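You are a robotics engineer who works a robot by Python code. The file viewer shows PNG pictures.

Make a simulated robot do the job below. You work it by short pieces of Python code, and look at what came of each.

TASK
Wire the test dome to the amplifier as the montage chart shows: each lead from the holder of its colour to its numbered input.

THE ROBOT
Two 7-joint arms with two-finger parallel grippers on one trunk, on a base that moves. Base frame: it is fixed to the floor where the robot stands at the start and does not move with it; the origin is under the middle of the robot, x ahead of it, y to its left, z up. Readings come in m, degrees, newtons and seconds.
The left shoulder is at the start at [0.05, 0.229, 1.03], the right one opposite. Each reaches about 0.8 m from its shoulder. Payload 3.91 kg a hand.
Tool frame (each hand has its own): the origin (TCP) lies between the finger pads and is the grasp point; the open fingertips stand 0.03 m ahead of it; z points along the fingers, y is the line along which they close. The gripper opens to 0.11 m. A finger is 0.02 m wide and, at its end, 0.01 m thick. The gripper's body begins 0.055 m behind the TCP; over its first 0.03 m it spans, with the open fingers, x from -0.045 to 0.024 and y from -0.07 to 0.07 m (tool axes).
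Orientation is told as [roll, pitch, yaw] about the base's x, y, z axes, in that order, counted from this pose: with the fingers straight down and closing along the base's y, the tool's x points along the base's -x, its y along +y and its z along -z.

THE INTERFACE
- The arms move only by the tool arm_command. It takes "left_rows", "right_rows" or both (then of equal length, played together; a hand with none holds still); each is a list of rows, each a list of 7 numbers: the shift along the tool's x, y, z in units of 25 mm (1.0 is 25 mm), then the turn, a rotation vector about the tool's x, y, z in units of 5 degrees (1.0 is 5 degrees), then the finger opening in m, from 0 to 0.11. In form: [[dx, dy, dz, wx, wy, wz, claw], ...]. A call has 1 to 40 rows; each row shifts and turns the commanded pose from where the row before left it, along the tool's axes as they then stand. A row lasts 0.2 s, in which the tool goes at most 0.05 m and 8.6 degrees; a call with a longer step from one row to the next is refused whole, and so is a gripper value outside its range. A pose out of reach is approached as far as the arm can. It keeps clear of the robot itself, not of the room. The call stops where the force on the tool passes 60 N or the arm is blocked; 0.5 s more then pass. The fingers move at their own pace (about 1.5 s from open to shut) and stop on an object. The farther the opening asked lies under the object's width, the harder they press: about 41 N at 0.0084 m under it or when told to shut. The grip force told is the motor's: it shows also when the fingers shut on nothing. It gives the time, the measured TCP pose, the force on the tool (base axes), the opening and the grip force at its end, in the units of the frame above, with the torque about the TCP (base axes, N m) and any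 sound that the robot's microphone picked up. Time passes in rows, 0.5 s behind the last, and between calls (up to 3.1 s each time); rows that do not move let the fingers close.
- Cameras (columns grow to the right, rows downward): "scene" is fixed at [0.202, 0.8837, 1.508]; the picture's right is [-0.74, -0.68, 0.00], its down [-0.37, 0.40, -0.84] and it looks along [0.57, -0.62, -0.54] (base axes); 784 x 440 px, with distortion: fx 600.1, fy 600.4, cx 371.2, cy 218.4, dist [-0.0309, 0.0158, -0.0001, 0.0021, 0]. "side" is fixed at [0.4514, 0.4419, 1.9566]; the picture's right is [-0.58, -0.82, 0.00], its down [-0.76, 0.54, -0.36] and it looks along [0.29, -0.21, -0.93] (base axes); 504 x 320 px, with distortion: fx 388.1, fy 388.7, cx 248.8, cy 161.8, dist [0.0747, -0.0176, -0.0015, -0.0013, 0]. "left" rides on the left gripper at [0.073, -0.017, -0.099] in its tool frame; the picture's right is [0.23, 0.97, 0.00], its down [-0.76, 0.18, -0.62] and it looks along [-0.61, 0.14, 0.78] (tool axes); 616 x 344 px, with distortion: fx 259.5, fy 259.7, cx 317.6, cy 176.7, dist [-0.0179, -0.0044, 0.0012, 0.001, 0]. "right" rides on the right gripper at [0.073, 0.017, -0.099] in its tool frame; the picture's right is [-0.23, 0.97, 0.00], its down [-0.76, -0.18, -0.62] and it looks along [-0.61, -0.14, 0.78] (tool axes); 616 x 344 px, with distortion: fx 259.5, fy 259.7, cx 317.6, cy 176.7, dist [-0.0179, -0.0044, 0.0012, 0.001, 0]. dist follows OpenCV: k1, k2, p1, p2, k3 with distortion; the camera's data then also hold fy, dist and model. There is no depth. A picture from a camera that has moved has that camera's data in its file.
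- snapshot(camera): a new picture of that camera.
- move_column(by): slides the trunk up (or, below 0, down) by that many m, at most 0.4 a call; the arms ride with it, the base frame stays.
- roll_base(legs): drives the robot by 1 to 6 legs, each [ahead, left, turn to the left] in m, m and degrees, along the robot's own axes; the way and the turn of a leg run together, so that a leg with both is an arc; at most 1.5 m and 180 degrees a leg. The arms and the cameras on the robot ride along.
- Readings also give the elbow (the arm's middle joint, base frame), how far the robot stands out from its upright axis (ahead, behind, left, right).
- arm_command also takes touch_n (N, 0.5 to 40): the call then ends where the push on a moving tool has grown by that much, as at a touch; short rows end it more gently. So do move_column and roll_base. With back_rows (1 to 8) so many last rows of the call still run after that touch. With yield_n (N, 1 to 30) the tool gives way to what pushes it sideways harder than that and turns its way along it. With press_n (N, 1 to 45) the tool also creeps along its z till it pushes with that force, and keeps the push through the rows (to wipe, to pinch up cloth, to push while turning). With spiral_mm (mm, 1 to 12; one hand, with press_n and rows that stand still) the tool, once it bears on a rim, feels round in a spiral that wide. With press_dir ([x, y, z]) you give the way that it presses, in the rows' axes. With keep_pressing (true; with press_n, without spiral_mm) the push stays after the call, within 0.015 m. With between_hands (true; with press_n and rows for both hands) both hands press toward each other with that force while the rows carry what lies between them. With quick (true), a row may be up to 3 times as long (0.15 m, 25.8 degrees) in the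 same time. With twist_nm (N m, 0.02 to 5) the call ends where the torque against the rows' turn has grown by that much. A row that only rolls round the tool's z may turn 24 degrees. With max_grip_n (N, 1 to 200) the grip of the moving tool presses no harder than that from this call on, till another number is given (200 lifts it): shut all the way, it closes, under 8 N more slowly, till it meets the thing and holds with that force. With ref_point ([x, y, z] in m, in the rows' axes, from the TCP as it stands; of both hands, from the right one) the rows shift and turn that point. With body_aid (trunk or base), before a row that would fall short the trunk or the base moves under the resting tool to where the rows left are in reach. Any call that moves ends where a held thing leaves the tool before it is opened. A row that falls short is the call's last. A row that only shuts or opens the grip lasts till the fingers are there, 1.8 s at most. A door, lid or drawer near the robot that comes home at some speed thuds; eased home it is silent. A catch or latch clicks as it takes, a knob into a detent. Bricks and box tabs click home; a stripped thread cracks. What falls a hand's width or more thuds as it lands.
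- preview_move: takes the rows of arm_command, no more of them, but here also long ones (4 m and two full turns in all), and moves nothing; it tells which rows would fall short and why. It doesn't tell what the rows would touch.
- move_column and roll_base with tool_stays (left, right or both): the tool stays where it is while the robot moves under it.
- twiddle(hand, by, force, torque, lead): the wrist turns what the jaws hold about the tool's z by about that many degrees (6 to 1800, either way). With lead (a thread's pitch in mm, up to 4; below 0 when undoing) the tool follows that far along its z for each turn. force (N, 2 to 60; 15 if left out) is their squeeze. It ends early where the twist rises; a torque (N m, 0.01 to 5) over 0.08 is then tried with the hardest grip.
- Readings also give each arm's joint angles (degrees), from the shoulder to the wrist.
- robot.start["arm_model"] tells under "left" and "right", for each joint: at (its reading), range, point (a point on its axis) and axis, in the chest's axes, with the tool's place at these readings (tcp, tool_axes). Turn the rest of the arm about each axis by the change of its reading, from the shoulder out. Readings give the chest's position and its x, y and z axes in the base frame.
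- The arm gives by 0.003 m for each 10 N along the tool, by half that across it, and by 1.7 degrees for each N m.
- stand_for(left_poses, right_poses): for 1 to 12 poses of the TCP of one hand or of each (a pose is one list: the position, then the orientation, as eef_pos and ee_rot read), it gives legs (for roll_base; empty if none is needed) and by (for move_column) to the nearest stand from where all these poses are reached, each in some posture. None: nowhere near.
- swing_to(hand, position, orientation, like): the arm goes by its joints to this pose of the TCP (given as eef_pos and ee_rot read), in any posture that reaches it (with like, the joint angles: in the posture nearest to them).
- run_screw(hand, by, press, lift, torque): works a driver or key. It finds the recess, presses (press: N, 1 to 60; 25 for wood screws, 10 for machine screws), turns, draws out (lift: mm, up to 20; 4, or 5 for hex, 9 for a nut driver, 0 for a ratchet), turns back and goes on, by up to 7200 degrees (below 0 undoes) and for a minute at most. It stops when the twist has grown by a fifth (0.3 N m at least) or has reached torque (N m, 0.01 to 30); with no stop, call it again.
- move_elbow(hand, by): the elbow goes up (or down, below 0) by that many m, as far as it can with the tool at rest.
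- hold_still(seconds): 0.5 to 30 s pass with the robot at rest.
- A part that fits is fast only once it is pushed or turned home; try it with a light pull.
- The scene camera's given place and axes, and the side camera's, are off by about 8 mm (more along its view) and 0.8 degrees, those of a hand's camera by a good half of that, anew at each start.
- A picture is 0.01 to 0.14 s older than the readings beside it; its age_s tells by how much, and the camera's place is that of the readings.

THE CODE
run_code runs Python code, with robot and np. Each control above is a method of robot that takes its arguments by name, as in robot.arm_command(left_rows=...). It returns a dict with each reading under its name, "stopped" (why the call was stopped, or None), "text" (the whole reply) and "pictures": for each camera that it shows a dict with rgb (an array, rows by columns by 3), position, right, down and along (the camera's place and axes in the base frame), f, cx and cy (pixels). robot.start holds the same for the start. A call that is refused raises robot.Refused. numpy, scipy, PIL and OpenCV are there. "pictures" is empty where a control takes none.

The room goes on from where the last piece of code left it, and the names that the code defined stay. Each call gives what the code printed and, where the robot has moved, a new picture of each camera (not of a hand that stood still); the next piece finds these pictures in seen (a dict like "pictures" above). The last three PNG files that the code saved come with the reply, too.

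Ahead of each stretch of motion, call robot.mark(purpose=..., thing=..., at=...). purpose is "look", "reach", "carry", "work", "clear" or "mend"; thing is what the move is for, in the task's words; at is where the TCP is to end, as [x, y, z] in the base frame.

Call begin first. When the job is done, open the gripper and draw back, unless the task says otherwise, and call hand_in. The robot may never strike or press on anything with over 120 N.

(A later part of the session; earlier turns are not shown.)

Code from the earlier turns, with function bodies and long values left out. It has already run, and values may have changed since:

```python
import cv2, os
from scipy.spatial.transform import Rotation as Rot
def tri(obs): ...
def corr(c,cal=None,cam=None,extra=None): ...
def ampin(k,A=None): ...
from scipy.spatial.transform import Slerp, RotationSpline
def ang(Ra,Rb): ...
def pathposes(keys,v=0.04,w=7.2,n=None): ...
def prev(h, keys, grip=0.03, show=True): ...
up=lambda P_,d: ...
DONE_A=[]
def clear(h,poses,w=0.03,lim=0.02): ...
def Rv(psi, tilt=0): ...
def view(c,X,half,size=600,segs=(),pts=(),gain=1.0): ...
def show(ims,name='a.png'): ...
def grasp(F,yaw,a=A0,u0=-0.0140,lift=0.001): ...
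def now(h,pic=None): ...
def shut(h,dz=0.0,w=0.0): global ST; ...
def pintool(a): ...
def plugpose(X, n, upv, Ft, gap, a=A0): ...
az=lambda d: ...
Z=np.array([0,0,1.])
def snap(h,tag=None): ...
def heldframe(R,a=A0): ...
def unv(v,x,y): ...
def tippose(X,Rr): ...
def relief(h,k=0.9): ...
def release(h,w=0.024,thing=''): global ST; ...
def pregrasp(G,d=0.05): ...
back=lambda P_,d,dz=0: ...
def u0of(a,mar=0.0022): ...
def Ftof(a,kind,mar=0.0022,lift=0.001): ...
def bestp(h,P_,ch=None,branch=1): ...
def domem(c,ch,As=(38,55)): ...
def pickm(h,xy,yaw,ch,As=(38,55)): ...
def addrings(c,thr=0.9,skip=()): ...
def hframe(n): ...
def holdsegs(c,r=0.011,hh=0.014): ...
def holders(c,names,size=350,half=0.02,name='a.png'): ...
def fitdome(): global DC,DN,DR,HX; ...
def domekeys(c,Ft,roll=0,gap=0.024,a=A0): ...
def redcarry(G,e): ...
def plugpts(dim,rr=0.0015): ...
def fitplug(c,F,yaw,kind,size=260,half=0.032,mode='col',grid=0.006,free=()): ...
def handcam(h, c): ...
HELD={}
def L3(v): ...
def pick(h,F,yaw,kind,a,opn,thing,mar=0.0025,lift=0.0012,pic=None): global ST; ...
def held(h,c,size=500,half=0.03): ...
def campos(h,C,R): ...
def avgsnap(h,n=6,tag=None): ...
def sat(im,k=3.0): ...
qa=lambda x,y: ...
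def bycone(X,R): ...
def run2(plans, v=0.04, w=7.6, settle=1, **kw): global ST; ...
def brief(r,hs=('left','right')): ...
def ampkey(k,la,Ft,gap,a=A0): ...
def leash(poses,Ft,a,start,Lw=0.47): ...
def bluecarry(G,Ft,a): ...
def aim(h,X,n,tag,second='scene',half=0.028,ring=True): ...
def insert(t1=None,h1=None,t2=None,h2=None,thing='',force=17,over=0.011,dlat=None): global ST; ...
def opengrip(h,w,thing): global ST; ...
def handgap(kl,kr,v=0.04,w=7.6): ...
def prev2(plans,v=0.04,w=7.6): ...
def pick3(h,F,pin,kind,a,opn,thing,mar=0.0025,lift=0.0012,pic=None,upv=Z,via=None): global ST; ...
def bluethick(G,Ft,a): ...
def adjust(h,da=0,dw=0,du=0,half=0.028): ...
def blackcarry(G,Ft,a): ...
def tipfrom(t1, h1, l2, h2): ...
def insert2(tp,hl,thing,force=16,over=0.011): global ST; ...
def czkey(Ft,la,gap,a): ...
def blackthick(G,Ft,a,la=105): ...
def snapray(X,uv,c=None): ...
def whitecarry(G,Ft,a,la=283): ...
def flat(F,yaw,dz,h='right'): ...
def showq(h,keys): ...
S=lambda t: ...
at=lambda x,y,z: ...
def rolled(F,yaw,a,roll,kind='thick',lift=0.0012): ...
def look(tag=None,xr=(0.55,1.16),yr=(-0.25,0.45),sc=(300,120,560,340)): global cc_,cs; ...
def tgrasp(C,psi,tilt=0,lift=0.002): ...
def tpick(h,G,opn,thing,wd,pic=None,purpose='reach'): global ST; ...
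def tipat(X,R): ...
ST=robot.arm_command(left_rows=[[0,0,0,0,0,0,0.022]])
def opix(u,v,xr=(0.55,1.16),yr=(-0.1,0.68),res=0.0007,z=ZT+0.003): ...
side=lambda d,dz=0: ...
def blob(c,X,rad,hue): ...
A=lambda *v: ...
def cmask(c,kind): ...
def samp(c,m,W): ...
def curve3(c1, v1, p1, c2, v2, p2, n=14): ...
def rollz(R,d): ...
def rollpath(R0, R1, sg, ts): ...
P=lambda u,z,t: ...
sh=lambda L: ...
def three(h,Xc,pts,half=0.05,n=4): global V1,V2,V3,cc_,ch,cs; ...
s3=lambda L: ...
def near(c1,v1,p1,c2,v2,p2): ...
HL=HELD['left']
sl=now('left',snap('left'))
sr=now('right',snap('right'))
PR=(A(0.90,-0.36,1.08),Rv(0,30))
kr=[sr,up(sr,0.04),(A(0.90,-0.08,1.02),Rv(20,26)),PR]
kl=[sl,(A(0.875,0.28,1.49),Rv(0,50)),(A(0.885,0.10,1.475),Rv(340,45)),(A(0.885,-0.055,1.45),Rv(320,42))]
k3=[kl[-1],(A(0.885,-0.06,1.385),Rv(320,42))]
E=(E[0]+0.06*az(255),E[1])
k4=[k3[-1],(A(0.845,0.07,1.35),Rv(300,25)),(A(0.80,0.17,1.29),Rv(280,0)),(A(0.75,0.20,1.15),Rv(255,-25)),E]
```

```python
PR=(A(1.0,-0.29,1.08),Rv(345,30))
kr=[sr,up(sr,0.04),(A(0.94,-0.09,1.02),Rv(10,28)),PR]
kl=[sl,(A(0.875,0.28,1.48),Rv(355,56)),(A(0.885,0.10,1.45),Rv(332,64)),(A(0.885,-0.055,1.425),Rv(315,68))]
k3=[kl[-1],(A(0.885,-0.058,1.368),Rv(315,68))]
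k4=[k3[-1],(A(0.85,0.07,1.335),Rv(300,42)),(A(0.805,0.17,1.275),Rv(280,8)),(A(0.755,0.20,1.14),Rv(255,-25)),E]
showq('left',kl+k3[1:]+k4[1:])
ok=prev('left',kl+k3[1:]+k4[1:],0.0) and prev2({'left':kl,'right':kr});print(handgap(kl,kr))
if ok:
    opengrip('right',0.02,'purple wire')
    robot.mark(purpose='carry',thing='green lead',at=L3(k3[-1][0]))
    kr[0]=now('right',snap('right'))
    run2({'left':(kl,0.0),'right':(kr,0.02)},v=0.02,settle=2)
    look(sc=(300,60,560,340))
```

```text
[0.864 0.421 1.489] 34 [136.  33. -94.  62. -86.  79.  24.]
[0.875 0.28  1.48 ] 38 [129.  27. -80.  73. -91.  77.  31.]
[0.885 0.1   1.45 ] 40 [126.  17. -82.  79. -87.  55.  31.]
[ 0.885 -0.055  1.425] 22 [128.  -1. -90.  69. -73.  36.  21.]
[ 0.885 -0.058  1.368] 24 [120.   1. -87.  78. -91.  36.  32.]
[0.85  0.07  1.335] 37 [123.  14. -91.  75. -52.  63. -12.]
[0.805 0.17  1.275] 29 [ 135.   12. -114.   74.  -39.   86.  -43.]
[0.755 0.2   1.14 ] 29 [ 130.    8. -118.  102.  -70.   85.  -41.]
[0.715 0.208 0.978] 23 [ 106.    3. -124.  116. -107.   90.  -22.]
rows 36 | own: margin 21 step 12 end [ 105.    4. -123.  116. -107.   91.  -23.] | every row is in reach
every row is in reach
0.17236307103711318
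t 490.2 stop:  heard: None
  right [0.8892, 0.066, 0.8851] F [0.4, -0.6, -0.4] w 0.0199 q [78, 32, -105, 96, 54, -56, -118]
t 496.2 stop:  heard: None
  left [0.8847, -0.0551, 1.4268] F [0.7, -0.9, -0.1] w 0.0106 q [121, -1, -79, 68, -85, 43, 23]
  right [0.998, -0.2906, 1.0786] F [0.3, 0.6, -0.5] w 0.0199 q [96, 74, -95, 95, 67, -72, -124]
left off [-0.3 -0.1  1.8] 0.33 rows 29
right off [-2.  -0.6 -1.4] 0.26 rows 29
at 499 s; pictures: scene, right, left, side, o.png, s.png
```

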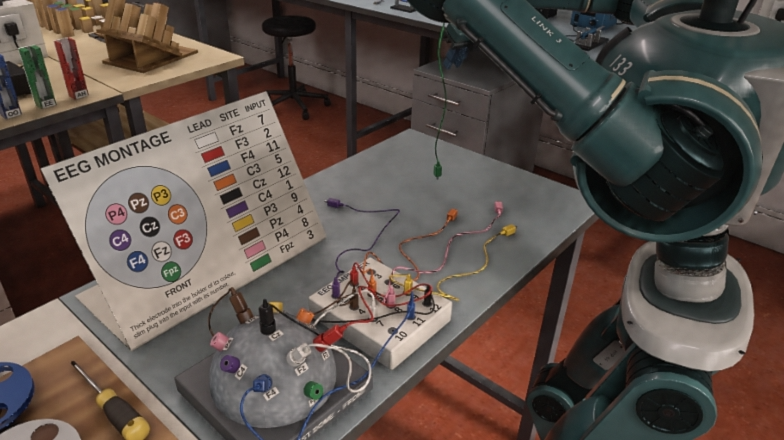

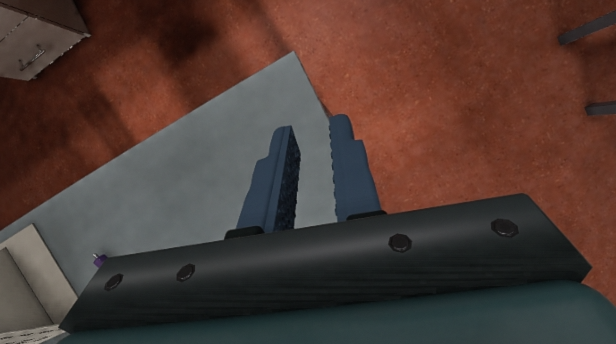

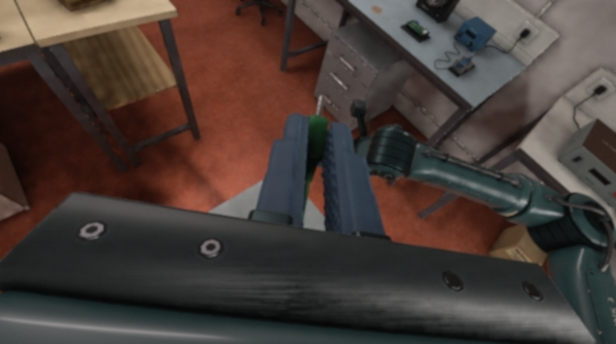

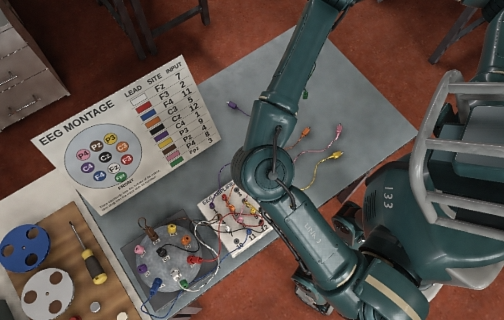

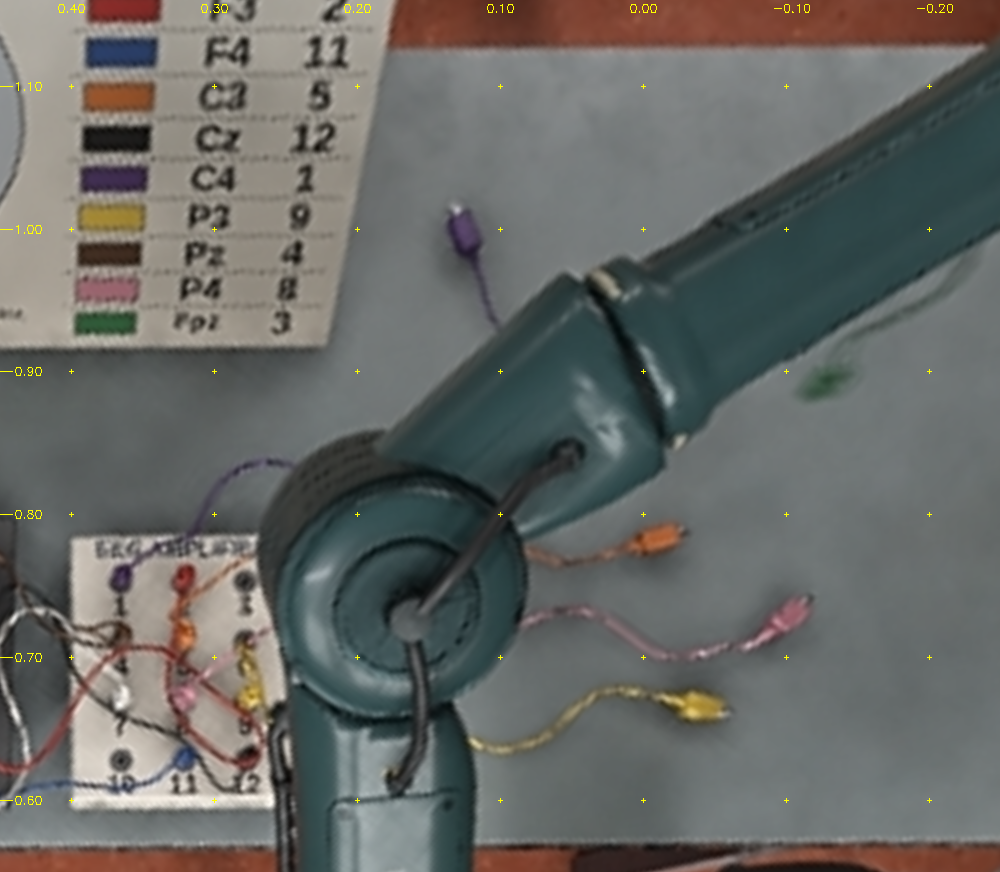

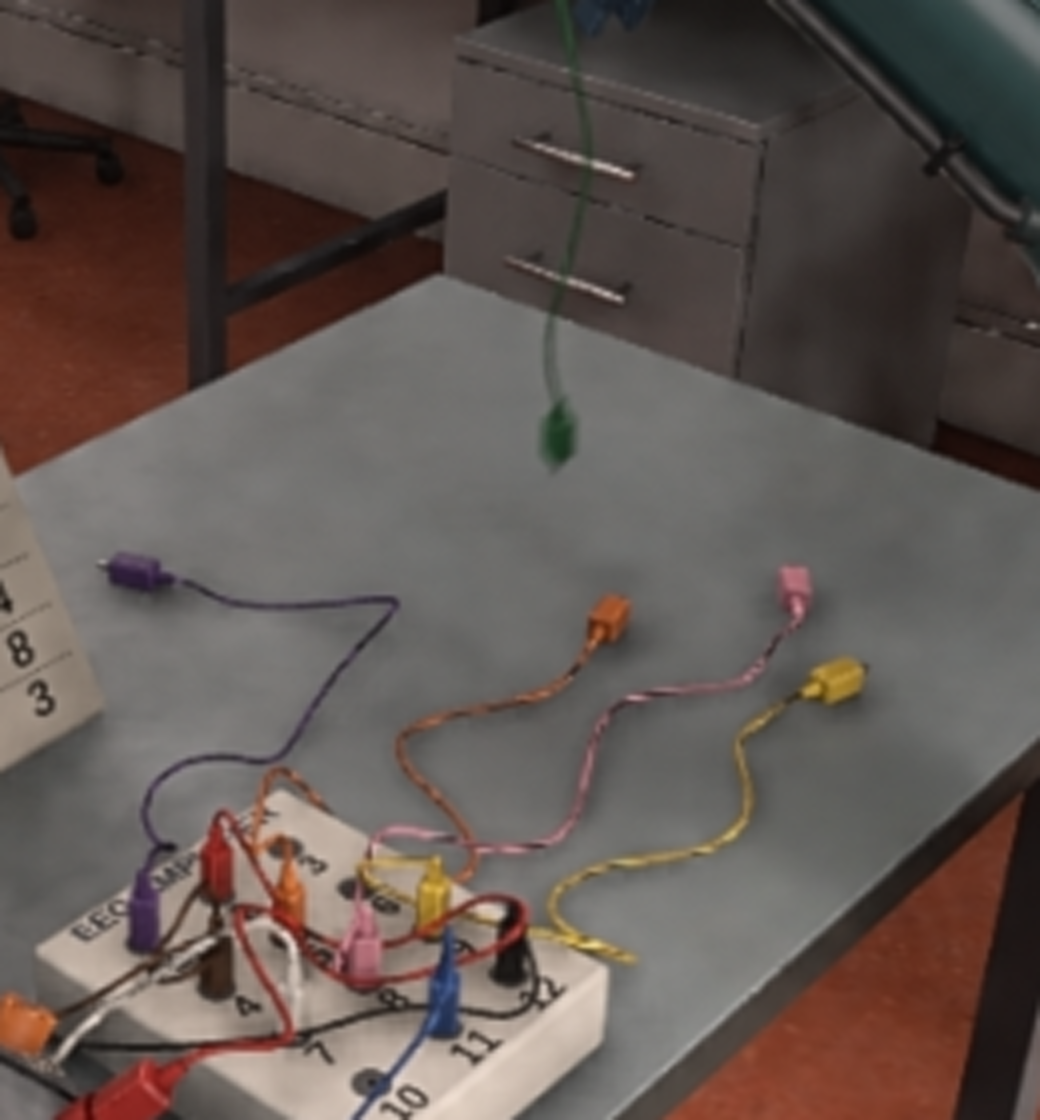

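```python
a=corr(snap('scene'));b=corr(snap('side'))
X,e=tri([(a,A(439,169)),(b,A(305,96))]);print(X,e)
for i in range(3):
    a=corr(snap('scene'));b=corr(snap('side'))
    va=view(a,X,0.05,400);vb=view(b,X,0.05,400)
    def gc(v):
        im=v[0].astype(float);m=np.clip(im[...,1]-1.12*np.maximum(im[...,0],im[...,2]),0,None);m=cv2.GaussianBlur(m,(0,0),14);i=np.unravel_index(m.argmax(),m.shape);return i[1],i[0]
    print(tri([(a,unv(va,*gc(va))),(b,unv(vb,*gc(vb)))]))
show([va,vb])
```

```text
[ 0.8598 -0.0601  0.9139] [np.float64(0.0007978004441894002), np.float64(0.0007978004441893998)]
(array([ 0.8703, -0.0621,  0.8975]), [np.float64(7.729478370773073e-05), np.float64(7.729478370803293e-05)])
(array([ 0.8689, -0.0602,  0.8997]), [np.float64(9.083406578589632e-05), np.float64(9.083406578583945e-05)])
(array([ 0.8693, -0.0606,  0.9   ]), [np.float64(9.673934334620776e-05), np.float64(9.673934334635734e-05)])
at 501 s; pictures: a.png
```

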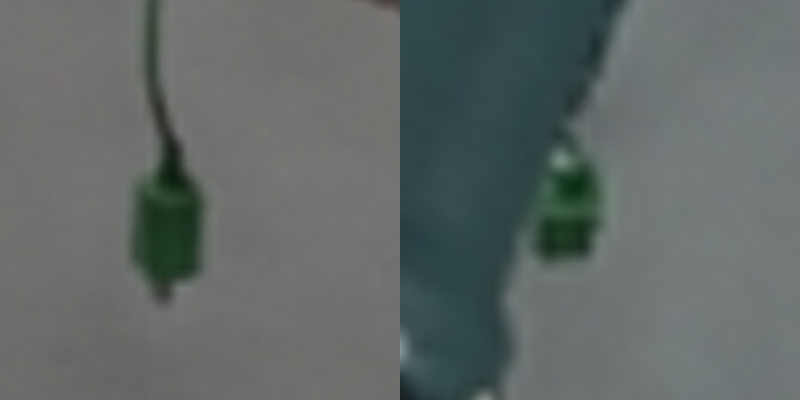

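```python
sl=now('left',snap('left'))
k3=[sl,(A(0.885,-0.055,1.39),Rv(315,68))]
k4=[k3[-1],(A(0.85,0.07,1.35),Rv(300,42)),(A(0.805,0.17,1.275),Rv(280,8)),(A(0.755,0.20,1.14),Rv(255,-25)),E]
if prev('left',k3+k4[1:],0.0):
    run2({'left':(k3,0.0)},v=0.010,settle=2)
    run2({'left':(k4,0.0)},v=0.022,settle=2)
    look(sc=(300,140,560,360))
    three('left',ampin(3)+A(0,-0.02,0.02),[ampin(3)],half=0.07)
```

```text
rows 23 | own: margin 22 step 10 end [ 104.    3. -123.  115. -108.   91.  -23.] | every row is in reach
t 502.5 stop:  heard: None
  left [0.8857, -0.0536, 1.3903] F [-1.2, -0.2, -0.2] w 0.0106 q [119, 0, -83, 74, -90, 39, 28]
left off [0.7 1.4 0.3] 0.23 rows 8
t 508.8 stop:  heard: None
  left [0.7145, 0.2088, 0.9746] F [0.0, 0.8, -0.2] w 0.0106 q [101, 4, -122, 115, -109, 92, -23]
left off [-0.8  0.9 -3.5] 0.31 rows 31
at 509 s; pictures: scene, left, side, o.png, s.png, a.png
```

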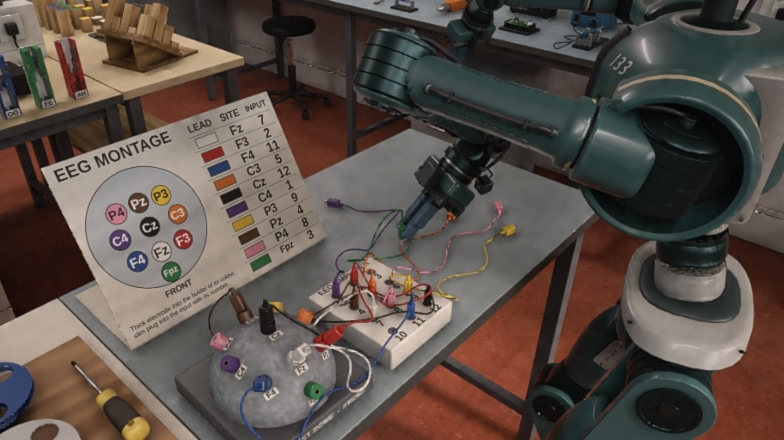

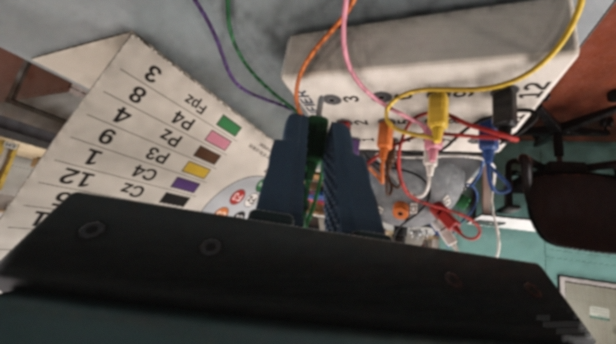

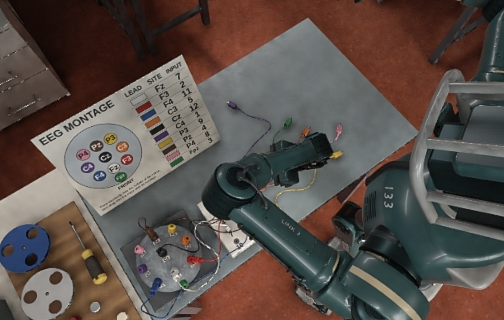

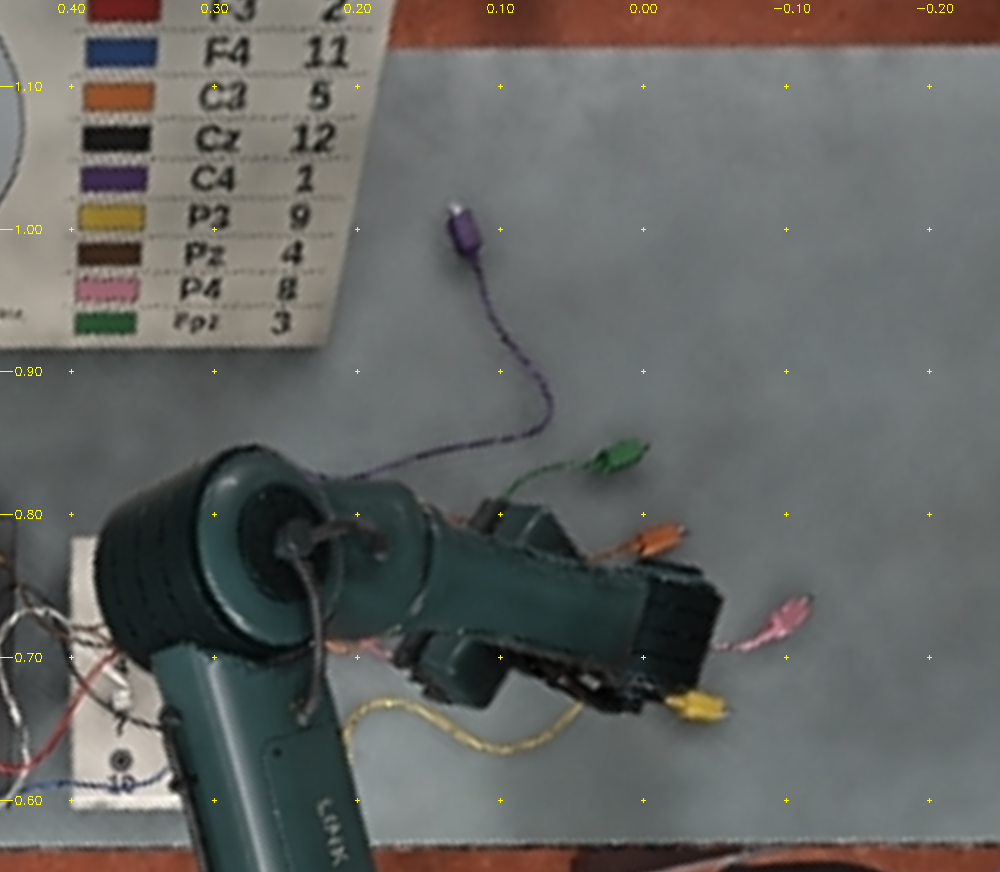

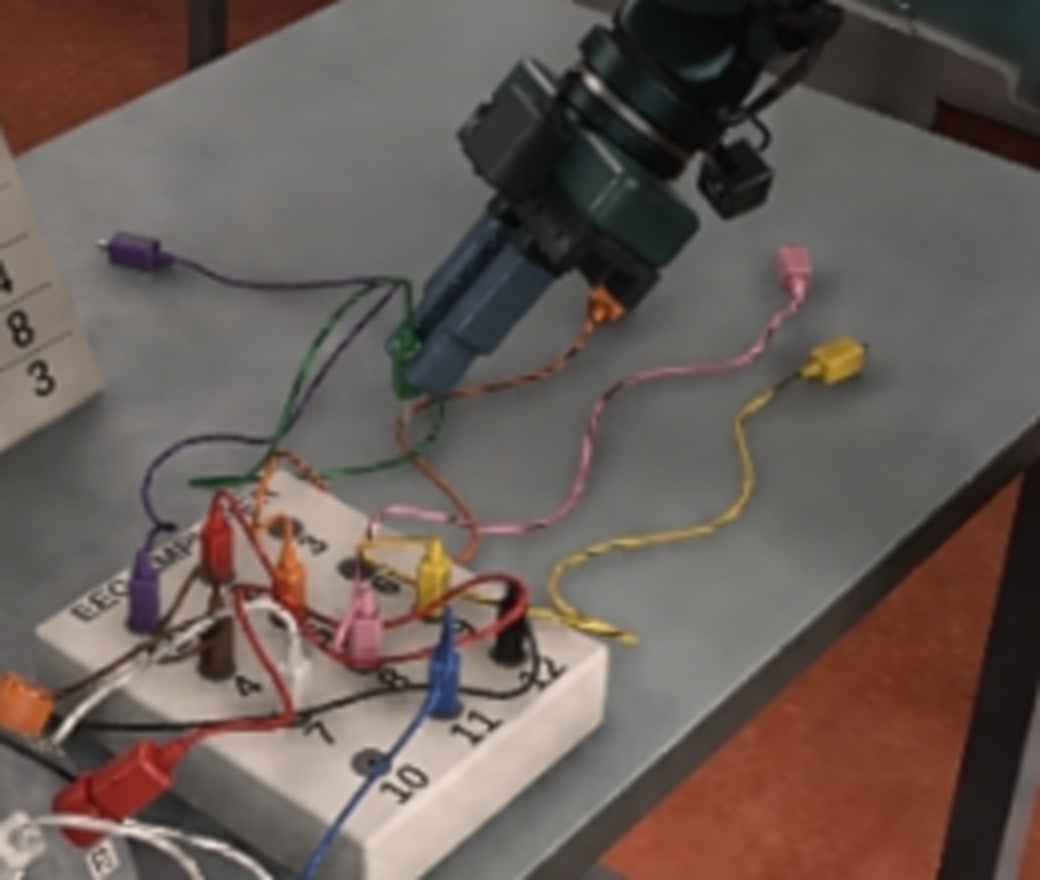

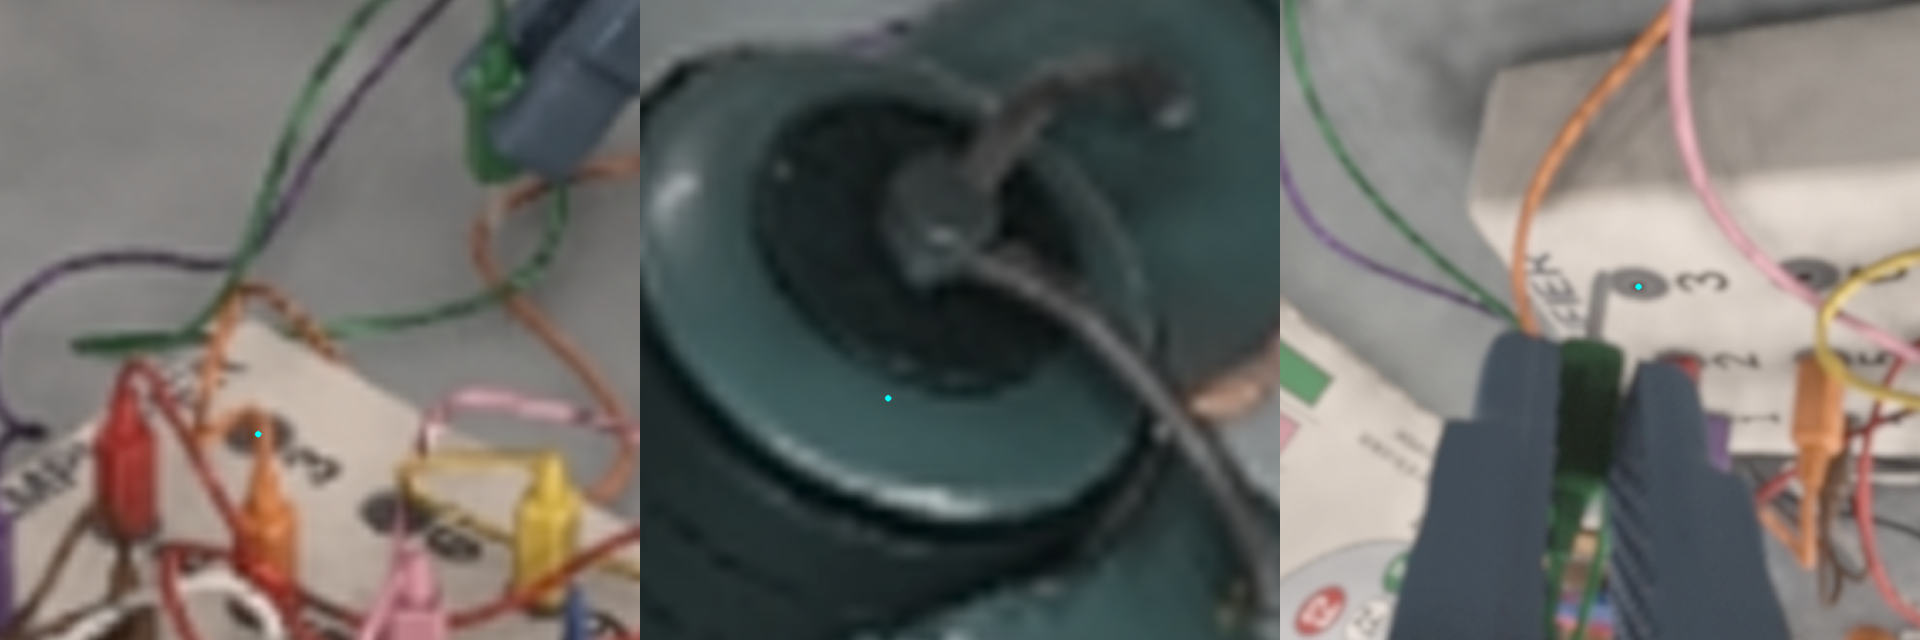

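```python
sl=now('left',seen['left'])
E=ampkey(3,243,HL['Ft'],0.021,HL['a'])
k=[sl,(E[0]+A(-0.007,-0.022,0.010),E[1]),E]
print(clear('left',pathposes(k),0.0103,0.02))
if prev('left',k,0.0):
    robot.mark(purpose='carry',thing='slim plug of the green lead to input 3',at=L3(E[0]))
    run2({'left':(k,0.0)},v=0.010,settle=2)
    seen['left']=avgsnap('left',4);aim('left',ampin(3),Z,'g3',second='scene')
```

```text
rows 4 | own: margin 21 step 3 end [  97.   14. -124.  113. -118.   92.  -28.] | every row is in reach
t 511.1 stop:  heard: None
  left [0.7333, 0.266, 0.9503] F [-0.2, -0.3, 0.1] w 0.0106 q [100, 11, -127, 113, -115, 88, -26]
left off [1.4 0.7 1.2] 0.24 rows 11
ring 0.98 [0.  0.4]
tip-hole [1.2 1.5 8.6] along 8.6 tilt 0.1
at 511 s; pictures: scene, left, side, a.png
```

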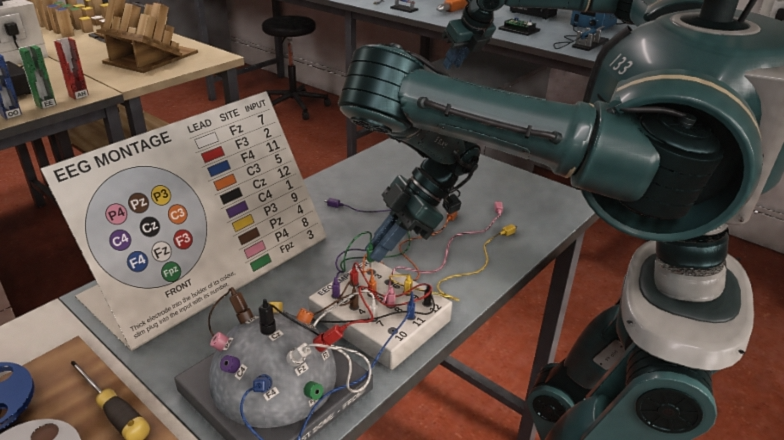

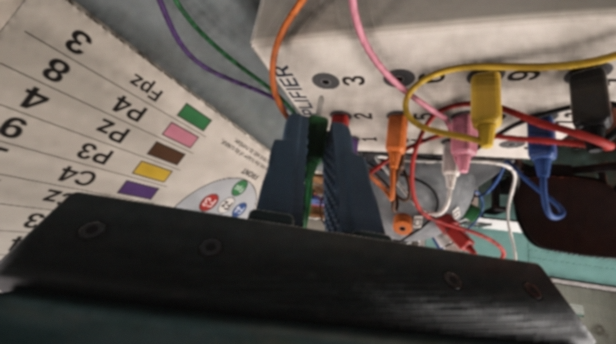

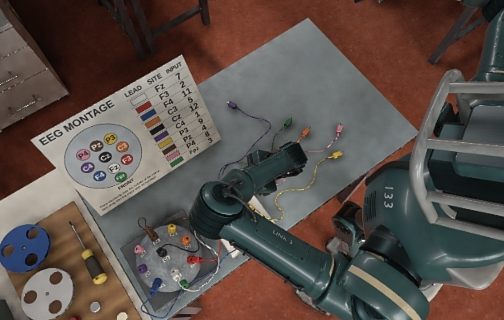

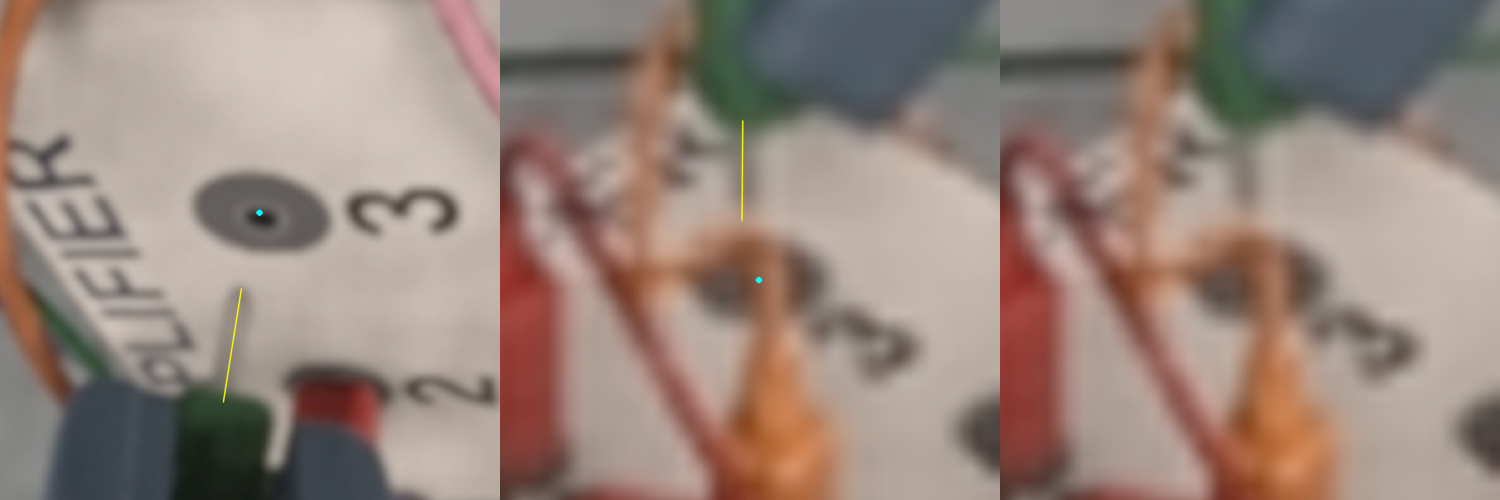

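```python
tp,hl=tipfrom((241,288),(262,212),(242,145,242,200),(260,279))
print(insert2(tp,hl,'slim plug of the green lead into input 3'))
```

```text
tip vs model u,v,w [-0.1 -0.   0.1] own shift [ 0.3 -0.1  0.1]
shift [-1.5 -1.4  0. ] gap 8.7
t 515.0 stop: stopped in row 17 (left hand): the force on the tool changed by as much as was asked; the  heard: snap
  left [0.7313, 0.2639, 0.9281] F [-0.8, 3.2, 3.6] w 0.0106 q [97, 9, -129, 110, -117, 88, -24]
depth 13.4 side [0.4 0.2 0. ]
snap
at 515 s; pictures: scene, left, side, a.png
```

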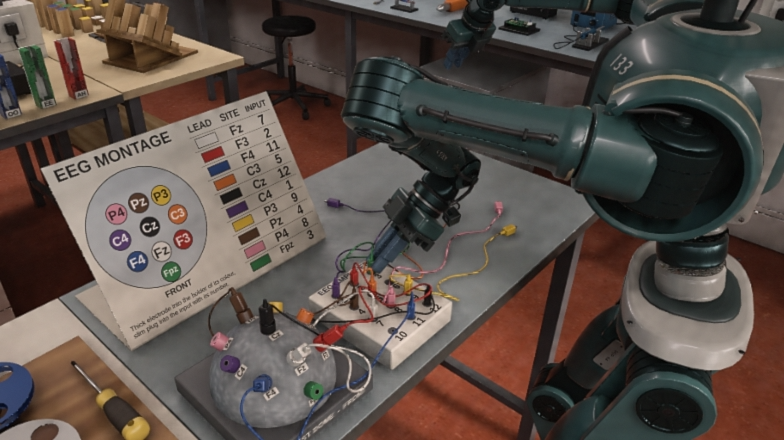

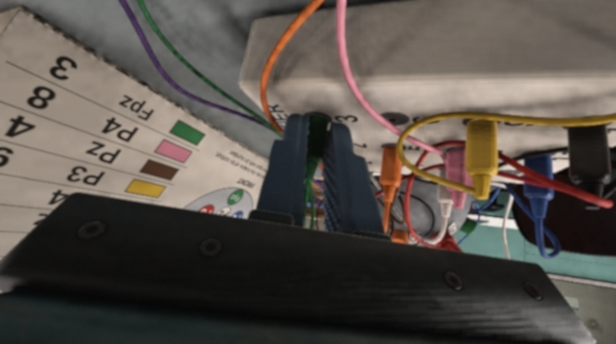

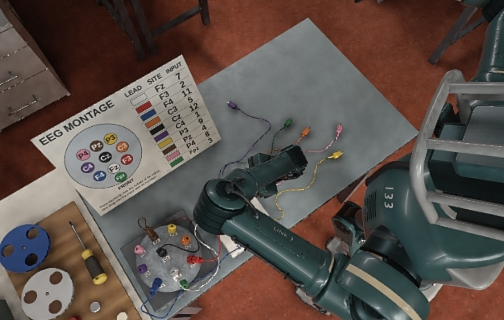

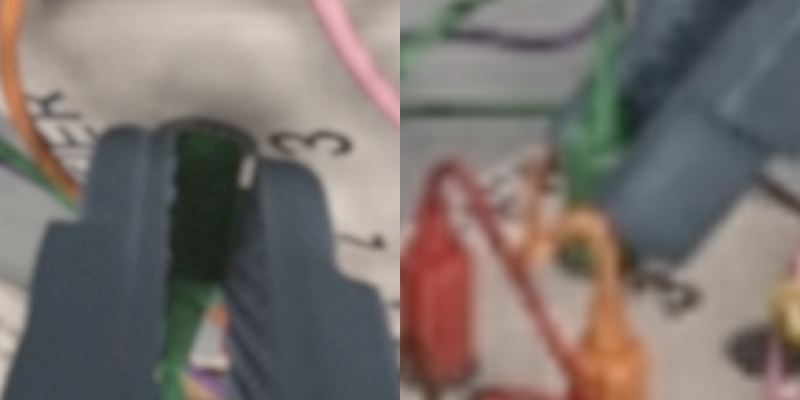

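```python
DONE_A.append(3)
for c_ in ['green','orange','yellow','pink','purple']:
    print(c_)
    for a_ in ((38,48,58) if c_=='green' else (38,)):
        Ft_=Ftof(a_,'thick',0.0025,0.0012)
        for roll in (-90,-60,-40,-20,0,20,40,60,90,130,180,-130):
            E0=domekeys(c_,Ft_,roll,0.0,a_);E1=domekeys(c_,Ft_,roll,0.03,a_)
            m0,q0=bestp('left',E0,None,1);m1,q1=bestp('left',E1,None,1)
            if min(m0,m1)>5: print('  a',a_,'roll',roll,round(m0),round(m1),q0.round().astype(int).tolist(),clear('left',[E0],0.014,0.008))
cs=corr(avgsnap('side',6));cc_=corr(avgsnap('scene',6))
Xc=A(0.66,0.52,0.94);show([view(cc_,Xc,0.16,900,gain=1.2),view(cs,Xc,0.16,900,gain=1.2)])
```

```text
green
  a 38 roll -90 12 9 [-46, 29, 14, 132, 149, 35, -37] tip-hold 6@0
  a 38 roll 130 40 32 [-20, 80, -35, 77, 30, 75, -15] tip-hold 6@0
  a 38 roll 180 38 32 [-28, 74, -35, 90, 61, 75, -1] tip-hold 6@0
  a 38 roll -130 30 27 [-25, 78, -44, 114, 102, 77, 7] tip-hold 6@0
  a 48 roll -90 13 9 [-41, 29, 6, 131, 135, 49, -30] tip-hold 5@0
  a 48 roll 90 38 33 [22, 84, -66, 71, 1, 77, -24] tip-hold 5@0
  a 48 roll 130 31 30 [-20, 58, -5, 65, -3, 84, 7] tip-hold 5@0
  a 48 roll 180 36 31 [-30, 58, -19, 82, 44, 75, 9] tip-hold 5@0
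  a 48 roll -130 33 30 [-30, 65, -33, 111, 96, 77, 2] tip-hold 5@0
  a 58 roll -90 16 11 [-33, 35, -7, 128, 127, 68, -22] tip-hold 4@0
  a 58 roll -40 10 6 [-13, 75, -10, 134, -153, 88, 11] tip-hold 4@0
  a 58 roll 60 37 34 [25, 85, -51, 76, -34, 78, -18] tip-hold 4@0
  a 58 roll 90 24 24 [45, 77, -90, 59, 0, 91, -23] tip-hold 4@0
  a 58 roll 130 16 16 [-4, 57, -21, 51, 0, 99, 5] cam-table -1@0 tip-hold 4@0
  a 58 roll 180 37 36 [-25, 38, -1, 73, 20, 78, 24] tip-hold 4@0
  a 58 roll -130 37 31 [-29, 52, -26, 106, 88, 77, 0] cam-table 3@0 tip-hold 4@0
orange
  a 38 roll -90 10 7 [101, 21, -137, 77, -79, 105, 44] tip-hold 6@0
  a 38 roll -60 15 13 [102, 34, -127, 82, -78, 100, 66] tip-hold 6@0
  a 38 roll -40 23 20 [104, 43, -124, 89, -79, 92, 82] tip-hold 6@0
  a 38 roll -20 27 28 [105, 53, -120, 98, -84, 85, 99] tip-hold 6@0
  a 38 roll 0 33 33 [103, 63, -114, 108, -92, 78, 117] tip-hold 6@0
  a 38 roll 20 26 23 [51, 70, -55, 118, -113, 86, 132] tip-hold 6@0
  a 38 roll 40 17 14 [13, 56, -12, 127, -135, 93, 139] tip-hold 6@0
  a 38 roll 60 10 7 [1, 47, -5, 134, -153, 89, 152] tip-hold 6@0
  a 38 roll 130 12 6 [12, 44, -48, 127, 146, 103, -127] tip-hold 6@0 cam-amp 7@0
yellow
  a 38 roll -40 19 17 [97, 34, -124, 56, -61, 96, 103] tip-hold 6@0
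  a 38 roll -20 28 25 [100, 44, -117, 74, -73, 87, 128] tip-hold 6@0
  a 38 roll 0 19 18 [79, 53, -83, 88, -100, 94, 153] tip-hold 6@0
  a 38 roll 40 21 22 [107, 49, -126, 107, -111, 77, -150] tip-hold 6@0
  a 38 roll 60 25 24 [100, 45, -122, 109, -124, 89, -126] tip-hold 6@0
  a 38 roll 90 15 14 [100, 30, -132, 102, -123, 99, -91] tip-hold 6@0
pink
  a 38 roll -40 13 16 [98, 52, -127, 47, -37, 79, 159] tip-hold 6@0
  a 38 roll 0 26 22 [88, 53, -97, 60, -82, 88, -146] tip-hold 6@0
  a 38 roll 20 25 24 [95, 44, -114, 55, -80, 90, -129] tip-hold 6@0
  a 38 roll 40 19 13 [95, 32, -127, 40, -73, 96, -118] tip-hold 6@0
purple
  a 38 roll -90 36 36 [70, 80, -93, 66, -24, 64, 136] tip-hold 6@0
  a 38 roll -60 8 6 [11, 59, 8, 82, -92, 82, -164] tip-hold 6@0
  a 38 roll -40 33 31 [22, 72, -16, 86, -91, 76, -139] tip-hold 6@0
  a 38 roll -20 42 40 [79, 76, -85, 84, -84, 73, -117] tip-hold 6@0
  a 38 roll 0 34 32 [93, 67, -103, 76, -82, 81, -100] tip-hold 6@0
  a 38 roll 20 25 23 [97, 56, -113, 62, -76, 90, -89] tip-hold 6@0
  a 38 roll 40 17 13 [96, 42, -128, 41, -60, 98, -84] tip-hold 6@0
at 515 s; pictures: a.png
```

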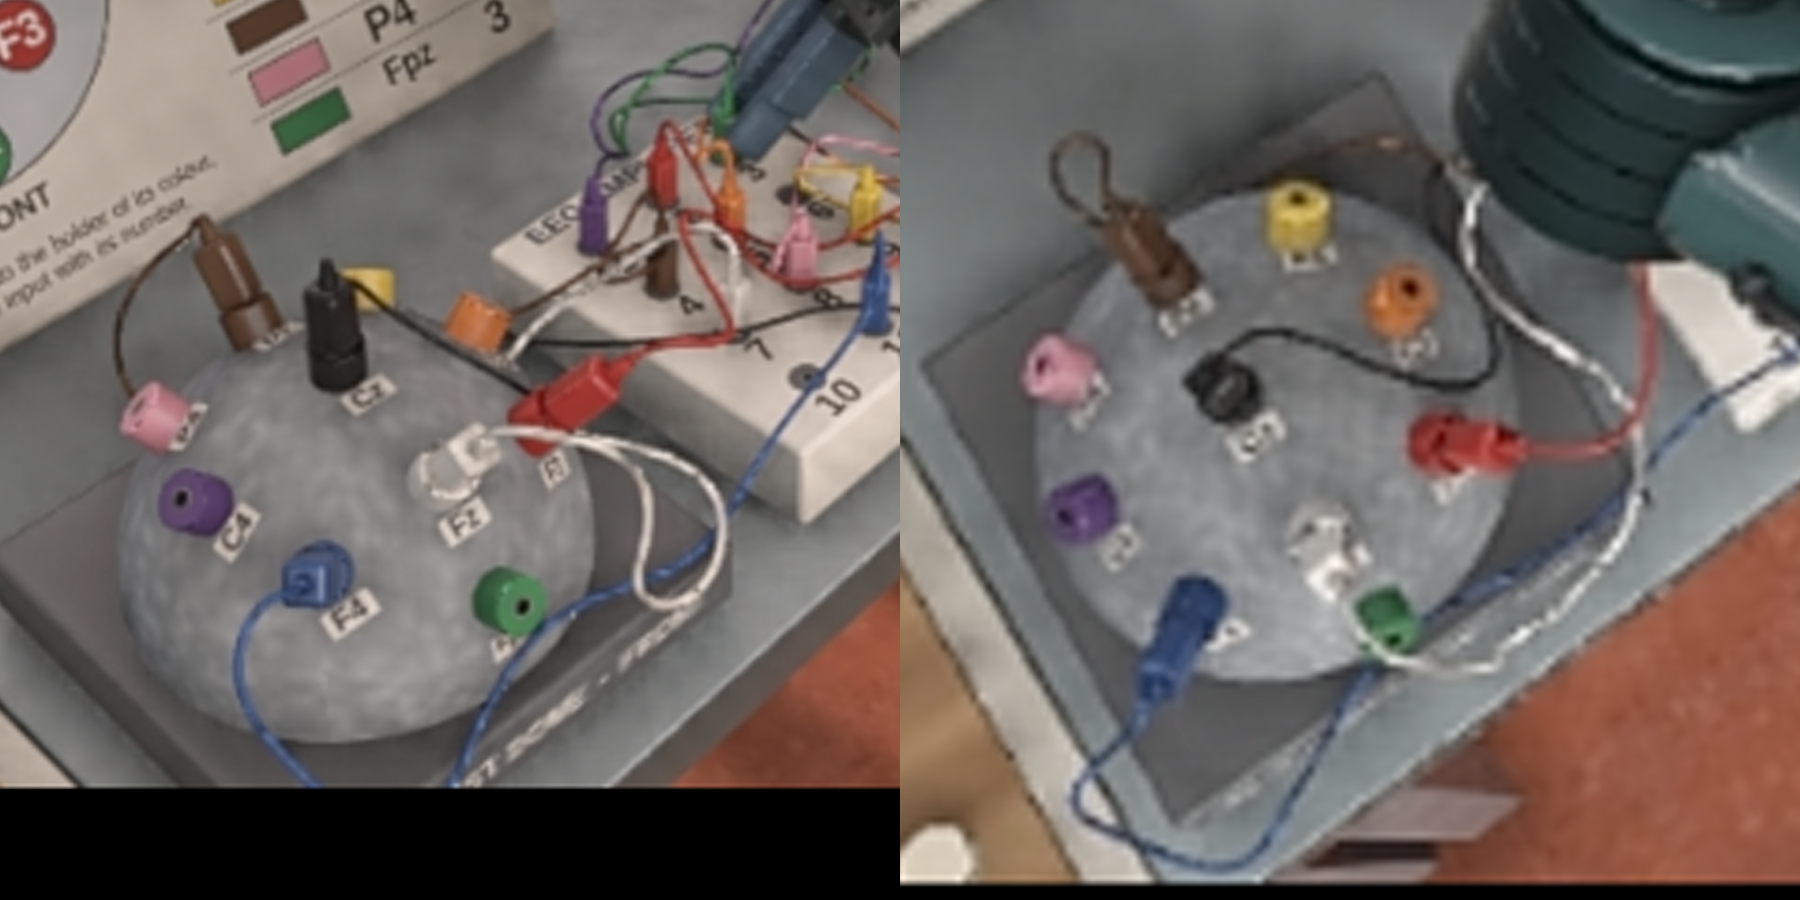

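```python
Xc=A(0.60,0.53,0.92);V1=view(cc_,Xc,0.15,900,gain=1.2);V2=view(cs,Xc,0.15,900,gain=1.2);show([V1,V2])
```

```text
at 515 s; pictures: a.png
```

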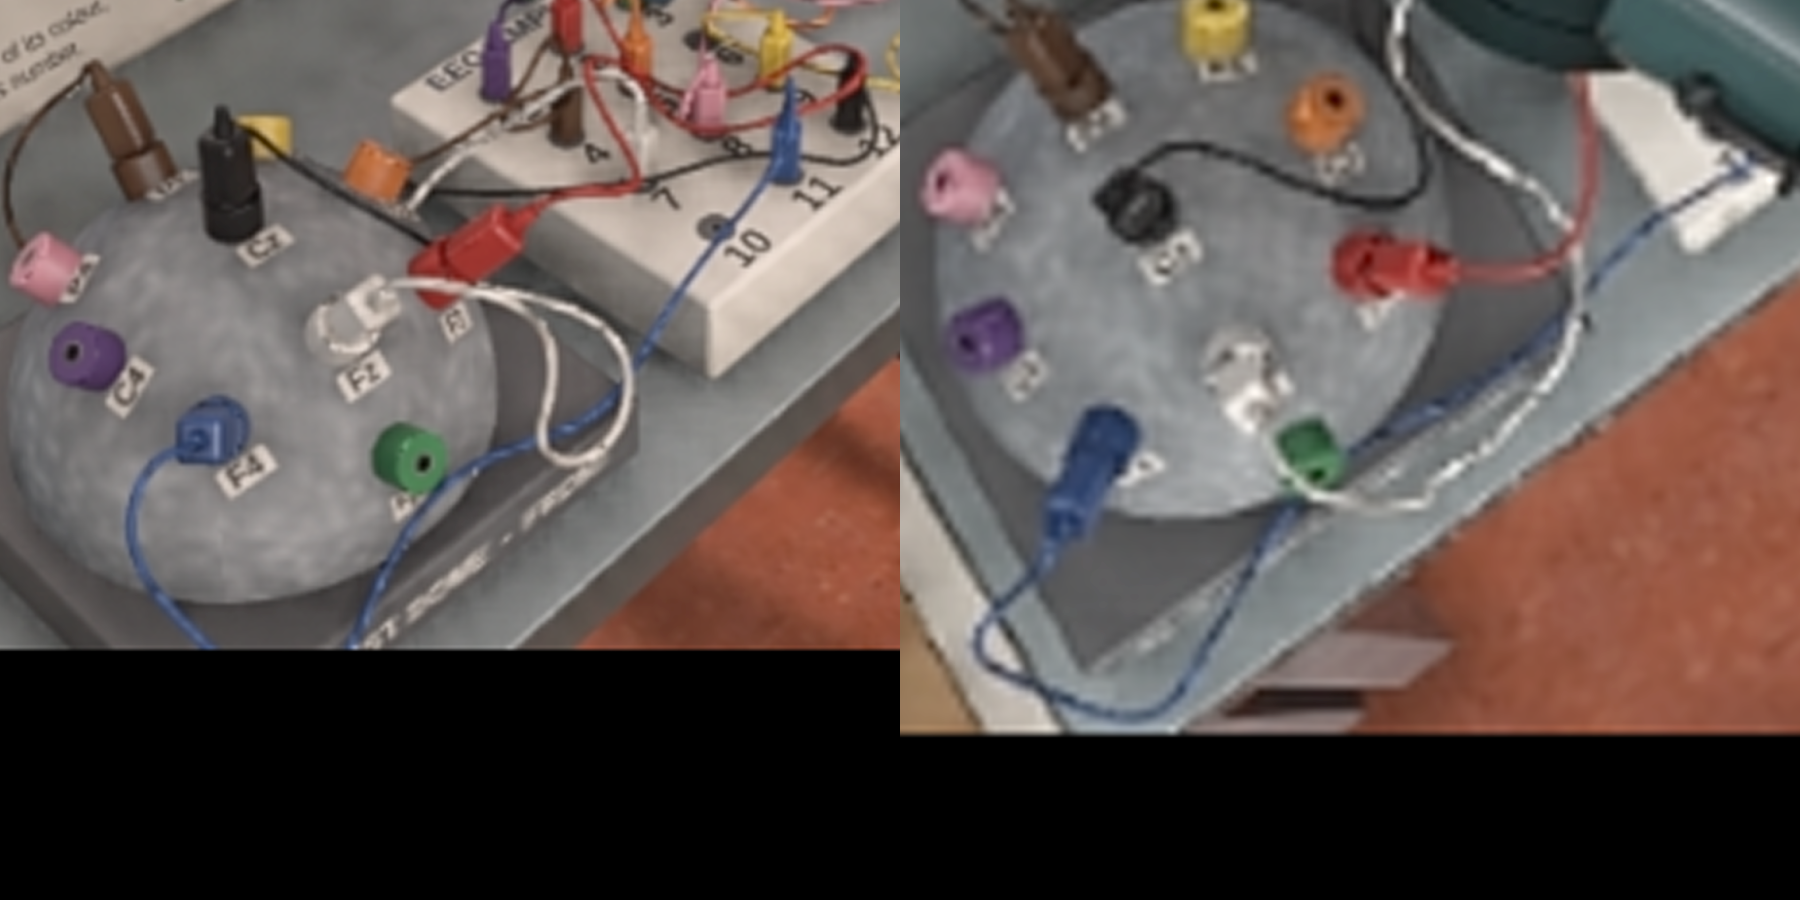

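```python
w1=[(388,287),(440,283),(520,293),(590,320),(625,365),(626,415),(600,452),(565,462),(543,440),(552,380),(540,325),(490,295)]
w2=[(1255,425),(1285,470),(1330,500),(1400,505),(1470,465),(1540,390),(1575,330),(1578,250),(1530,190),(1460,145),(1410,90)]
WH=curve3(cc_,V1,w1,cs,V2,sh(w2),16);print(WH.round(3))
b1=[(185,445),(150,465),(131,520),(145,580),(205,645)];b2=[(1062,525),(1035,570),(995,610),(980,650),(1010,682),(1060,702),(1120,715)]
print(near(cc_,V1,b1,cs,V2,sh(b2))[:,:3]/1e3+ampin(8))
BL1=near(cc_,V1,b1,cs,V2,sh(b2))[:,:3]/1e3+ampin(8)
b1=[(355,645),(375,590),(405,535),(445,485),(500,455),(570,430),(620,390),(670,310)];b2=[(1140,715),(1190,680),(1235,595),(1280,520),(1340,460),(1420,418),(1500,370),(1590,290),(1660,220)]
o=near(cc_,V1,b1,cs,V2,sh(b2));BL2=o[:,:3]/1e3+ampin(8);print(np.c_[BL2,o[:,3]].round(3))
```

```text
[[0.612 0.543 0.997 0.002]
 [0.591 0.541 1.011 0.   ]
 [0.577 0.533 1.013 0.001]
 [0.567 0.521 1.007 0.   ]
 [0.564 0.505 0.99  0.   ]
 [0.569 0.487 0.965 0.   ]
 [0.577 0.47  0.935 0.   ]
 [0.585 0.459 0.895 0.   ]
 [0.602 0.445 0.857 0.   ]
 [0.626 0.432 0.816 0.   ]
 [0.65  0.432 0.797 0.001]
 [0.65  0.434 0.826 0.001]
 [0.647 0.435 0.858 0.   ]
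 [0.653 0.439 0.879 0.001]
 [0.67  0.446 0.883 0.004]
 [0.688 0.443 0.872 0.025]]
[[0.6192 0.6188 0.9811]
 [0.6141 0.6348 0.9897]
 [0.612  0.6448 0.9759]
 [0.626  0.6359 0.9288]
 [0.5876 0.6419 0.9376]]
[[0.594 0.581 0.873 0.1  ]
 [0.598 0.568 0.886 0.1  ]
 [0.601 0.551 0.895 0.1  ]
 [0.601 0.532 0.903 0.1  ]
 [0.598 0.509 0.902 0.   ]
 [0.596 0.476 0.889 0.1  ]
 [0.6   0.446 0.882 0.   ]
 [0.602 0.417 0.9   0.   ]]
at 515 s; pictures: none, as the robot has not moved
```

```python
F,yw,v=fitplug(cs,A(0.848,0.0),-65,'thick');Fg,yg=F[:2],yw;show([v])
sl=now('left',snap('left'))
aG=46;Ft_=Ftof(aG,'thick',0.0025,0.0012)
G=grasp(Fg,yg,aG,u0of(aG,0.0025),0.0012);PG=pregrasp(G,0.05)
k0=[sl,back(sl,0.05,0.02),(A(0.76,0.16,1.04),Rv(265,0)),PG]
for roll in (75,90,105):
    E1=domekeys('green',Ft_,roll,0.024,aG);E2=domekeys('green',Ft_,roll,0.06,aG)
    S=Slerp([0,1],Rot.from_matrix([G[1],E1[1]]));Rt=lambda t:S(t).as_matrix()
    kc=[G,(G[0]+A(-0.005,0.01,0.06),G[1]),(A(0.79,0.12,1.16),Rt(0.15)),(A(0.70,0.30,1.28),Rt(0.45)),(A(0.575,0.50,1.19),Rt(0.8)),(E2[0]+A(-0.01,0.02,0.07),E1[1]),E2,E1]
    print('roll',roll,round(ang(G[1],E1[1])));showq('left',kc);prev('left',k0+kc,0.02)
    print(clear('left',pathposes(kc),0.014,0.03))
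```

```text
fit [0.8438 0.0059 0.857 ] yaw -71.3 moved [-4.2  5.9  0. ] 
roll 75 111
[0.834 0.035 0.879] 34 [ 63.  11. -92.  77. -93.  37. -31.]
[0.829 0.045 0.939] 39 [ 69.  16. -91.  86. -93.  40. -24.]
[0.79 0.12 1.16] 38 [ 67.  24. -50. 106. -92.  76.   1.]
[0.7  0.3  1.28] 32 [ 69.  57. -31. 112. -58.  82.  22.]
[0.575 0.5   1.19 ] -1 None
[0.51  0.586 1.036] -1 None
[0.52  0.566 0.966] -1 None
[0.553 0.565 0.952] -1 None
rows 46 | own: margin 22 step 9 end [  69.   94. -109.   82.   -9.   69.  -27.] | every row is in reach
tip-table 20@0 tip-hold 27@29
roll 90 122
[0.834 0.035 0.879] 34 [ 63.  11. -92.  77. -93.  37. -31.]
[0.829 0.045 0.939] 39 [ 69.  16. -91.  86. -93.  40. -24.]
[0.79 0.12 1.16] 39 [ 66.  25. -50. 105. -89.  75.   0.]
[0.7  0.3  1.28] 32 [ 60.  53. -22. 112. -59.  82.  25.]
[0.575 0.5   1.19 ] -1 None
[0.507 0.587 1.031] -1 None
[0.517 0.567 0.961] -1 None
[0.55  0.566 0.946] 33 [-31.  64.  17.  76. -33.  82.  -2.]
rows 46 | own: margin 20 step 14 end [-26.  57.  22.  76. -43.  87.   4.] | every row is in reach
tip-table 20@0 tip-hold 27@29
roll 105 133
[0.834 0.035 0.879] 34 [ 63.  11. -92.  77. -93.  37. -31.]
[0.829 0.045 0.939] 39 [ 69.  16. -91.  86. -93.  40. -24.]
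[0.79 0.12 1.16] 39 [ 66.  26. -50. 105. -87.  73.  -1.]
[0.7  0.3  1.28] 32 [ 56.  54. -20. 112. -55.  78.  25.]
[0.575 0.5   1.19 ] -1 None
[0.505 0.586 1.025] -1 None
[0.515 0.566 0.955] 21 [-45.  66.  19.  75. -14.  84.  -4.]
[0.548 0.566 0.941] 35 [-31.  76.  -7.  72.  -1.  80. -12.]
rows 47 | own: margin 21 step 12 end [-24.  53.  21.  72. -36.  88.  10.] | every row is in reach
tip-table 20@0 tip-hold 27@30
at 515 s; pictures: scene, side, a.png
```

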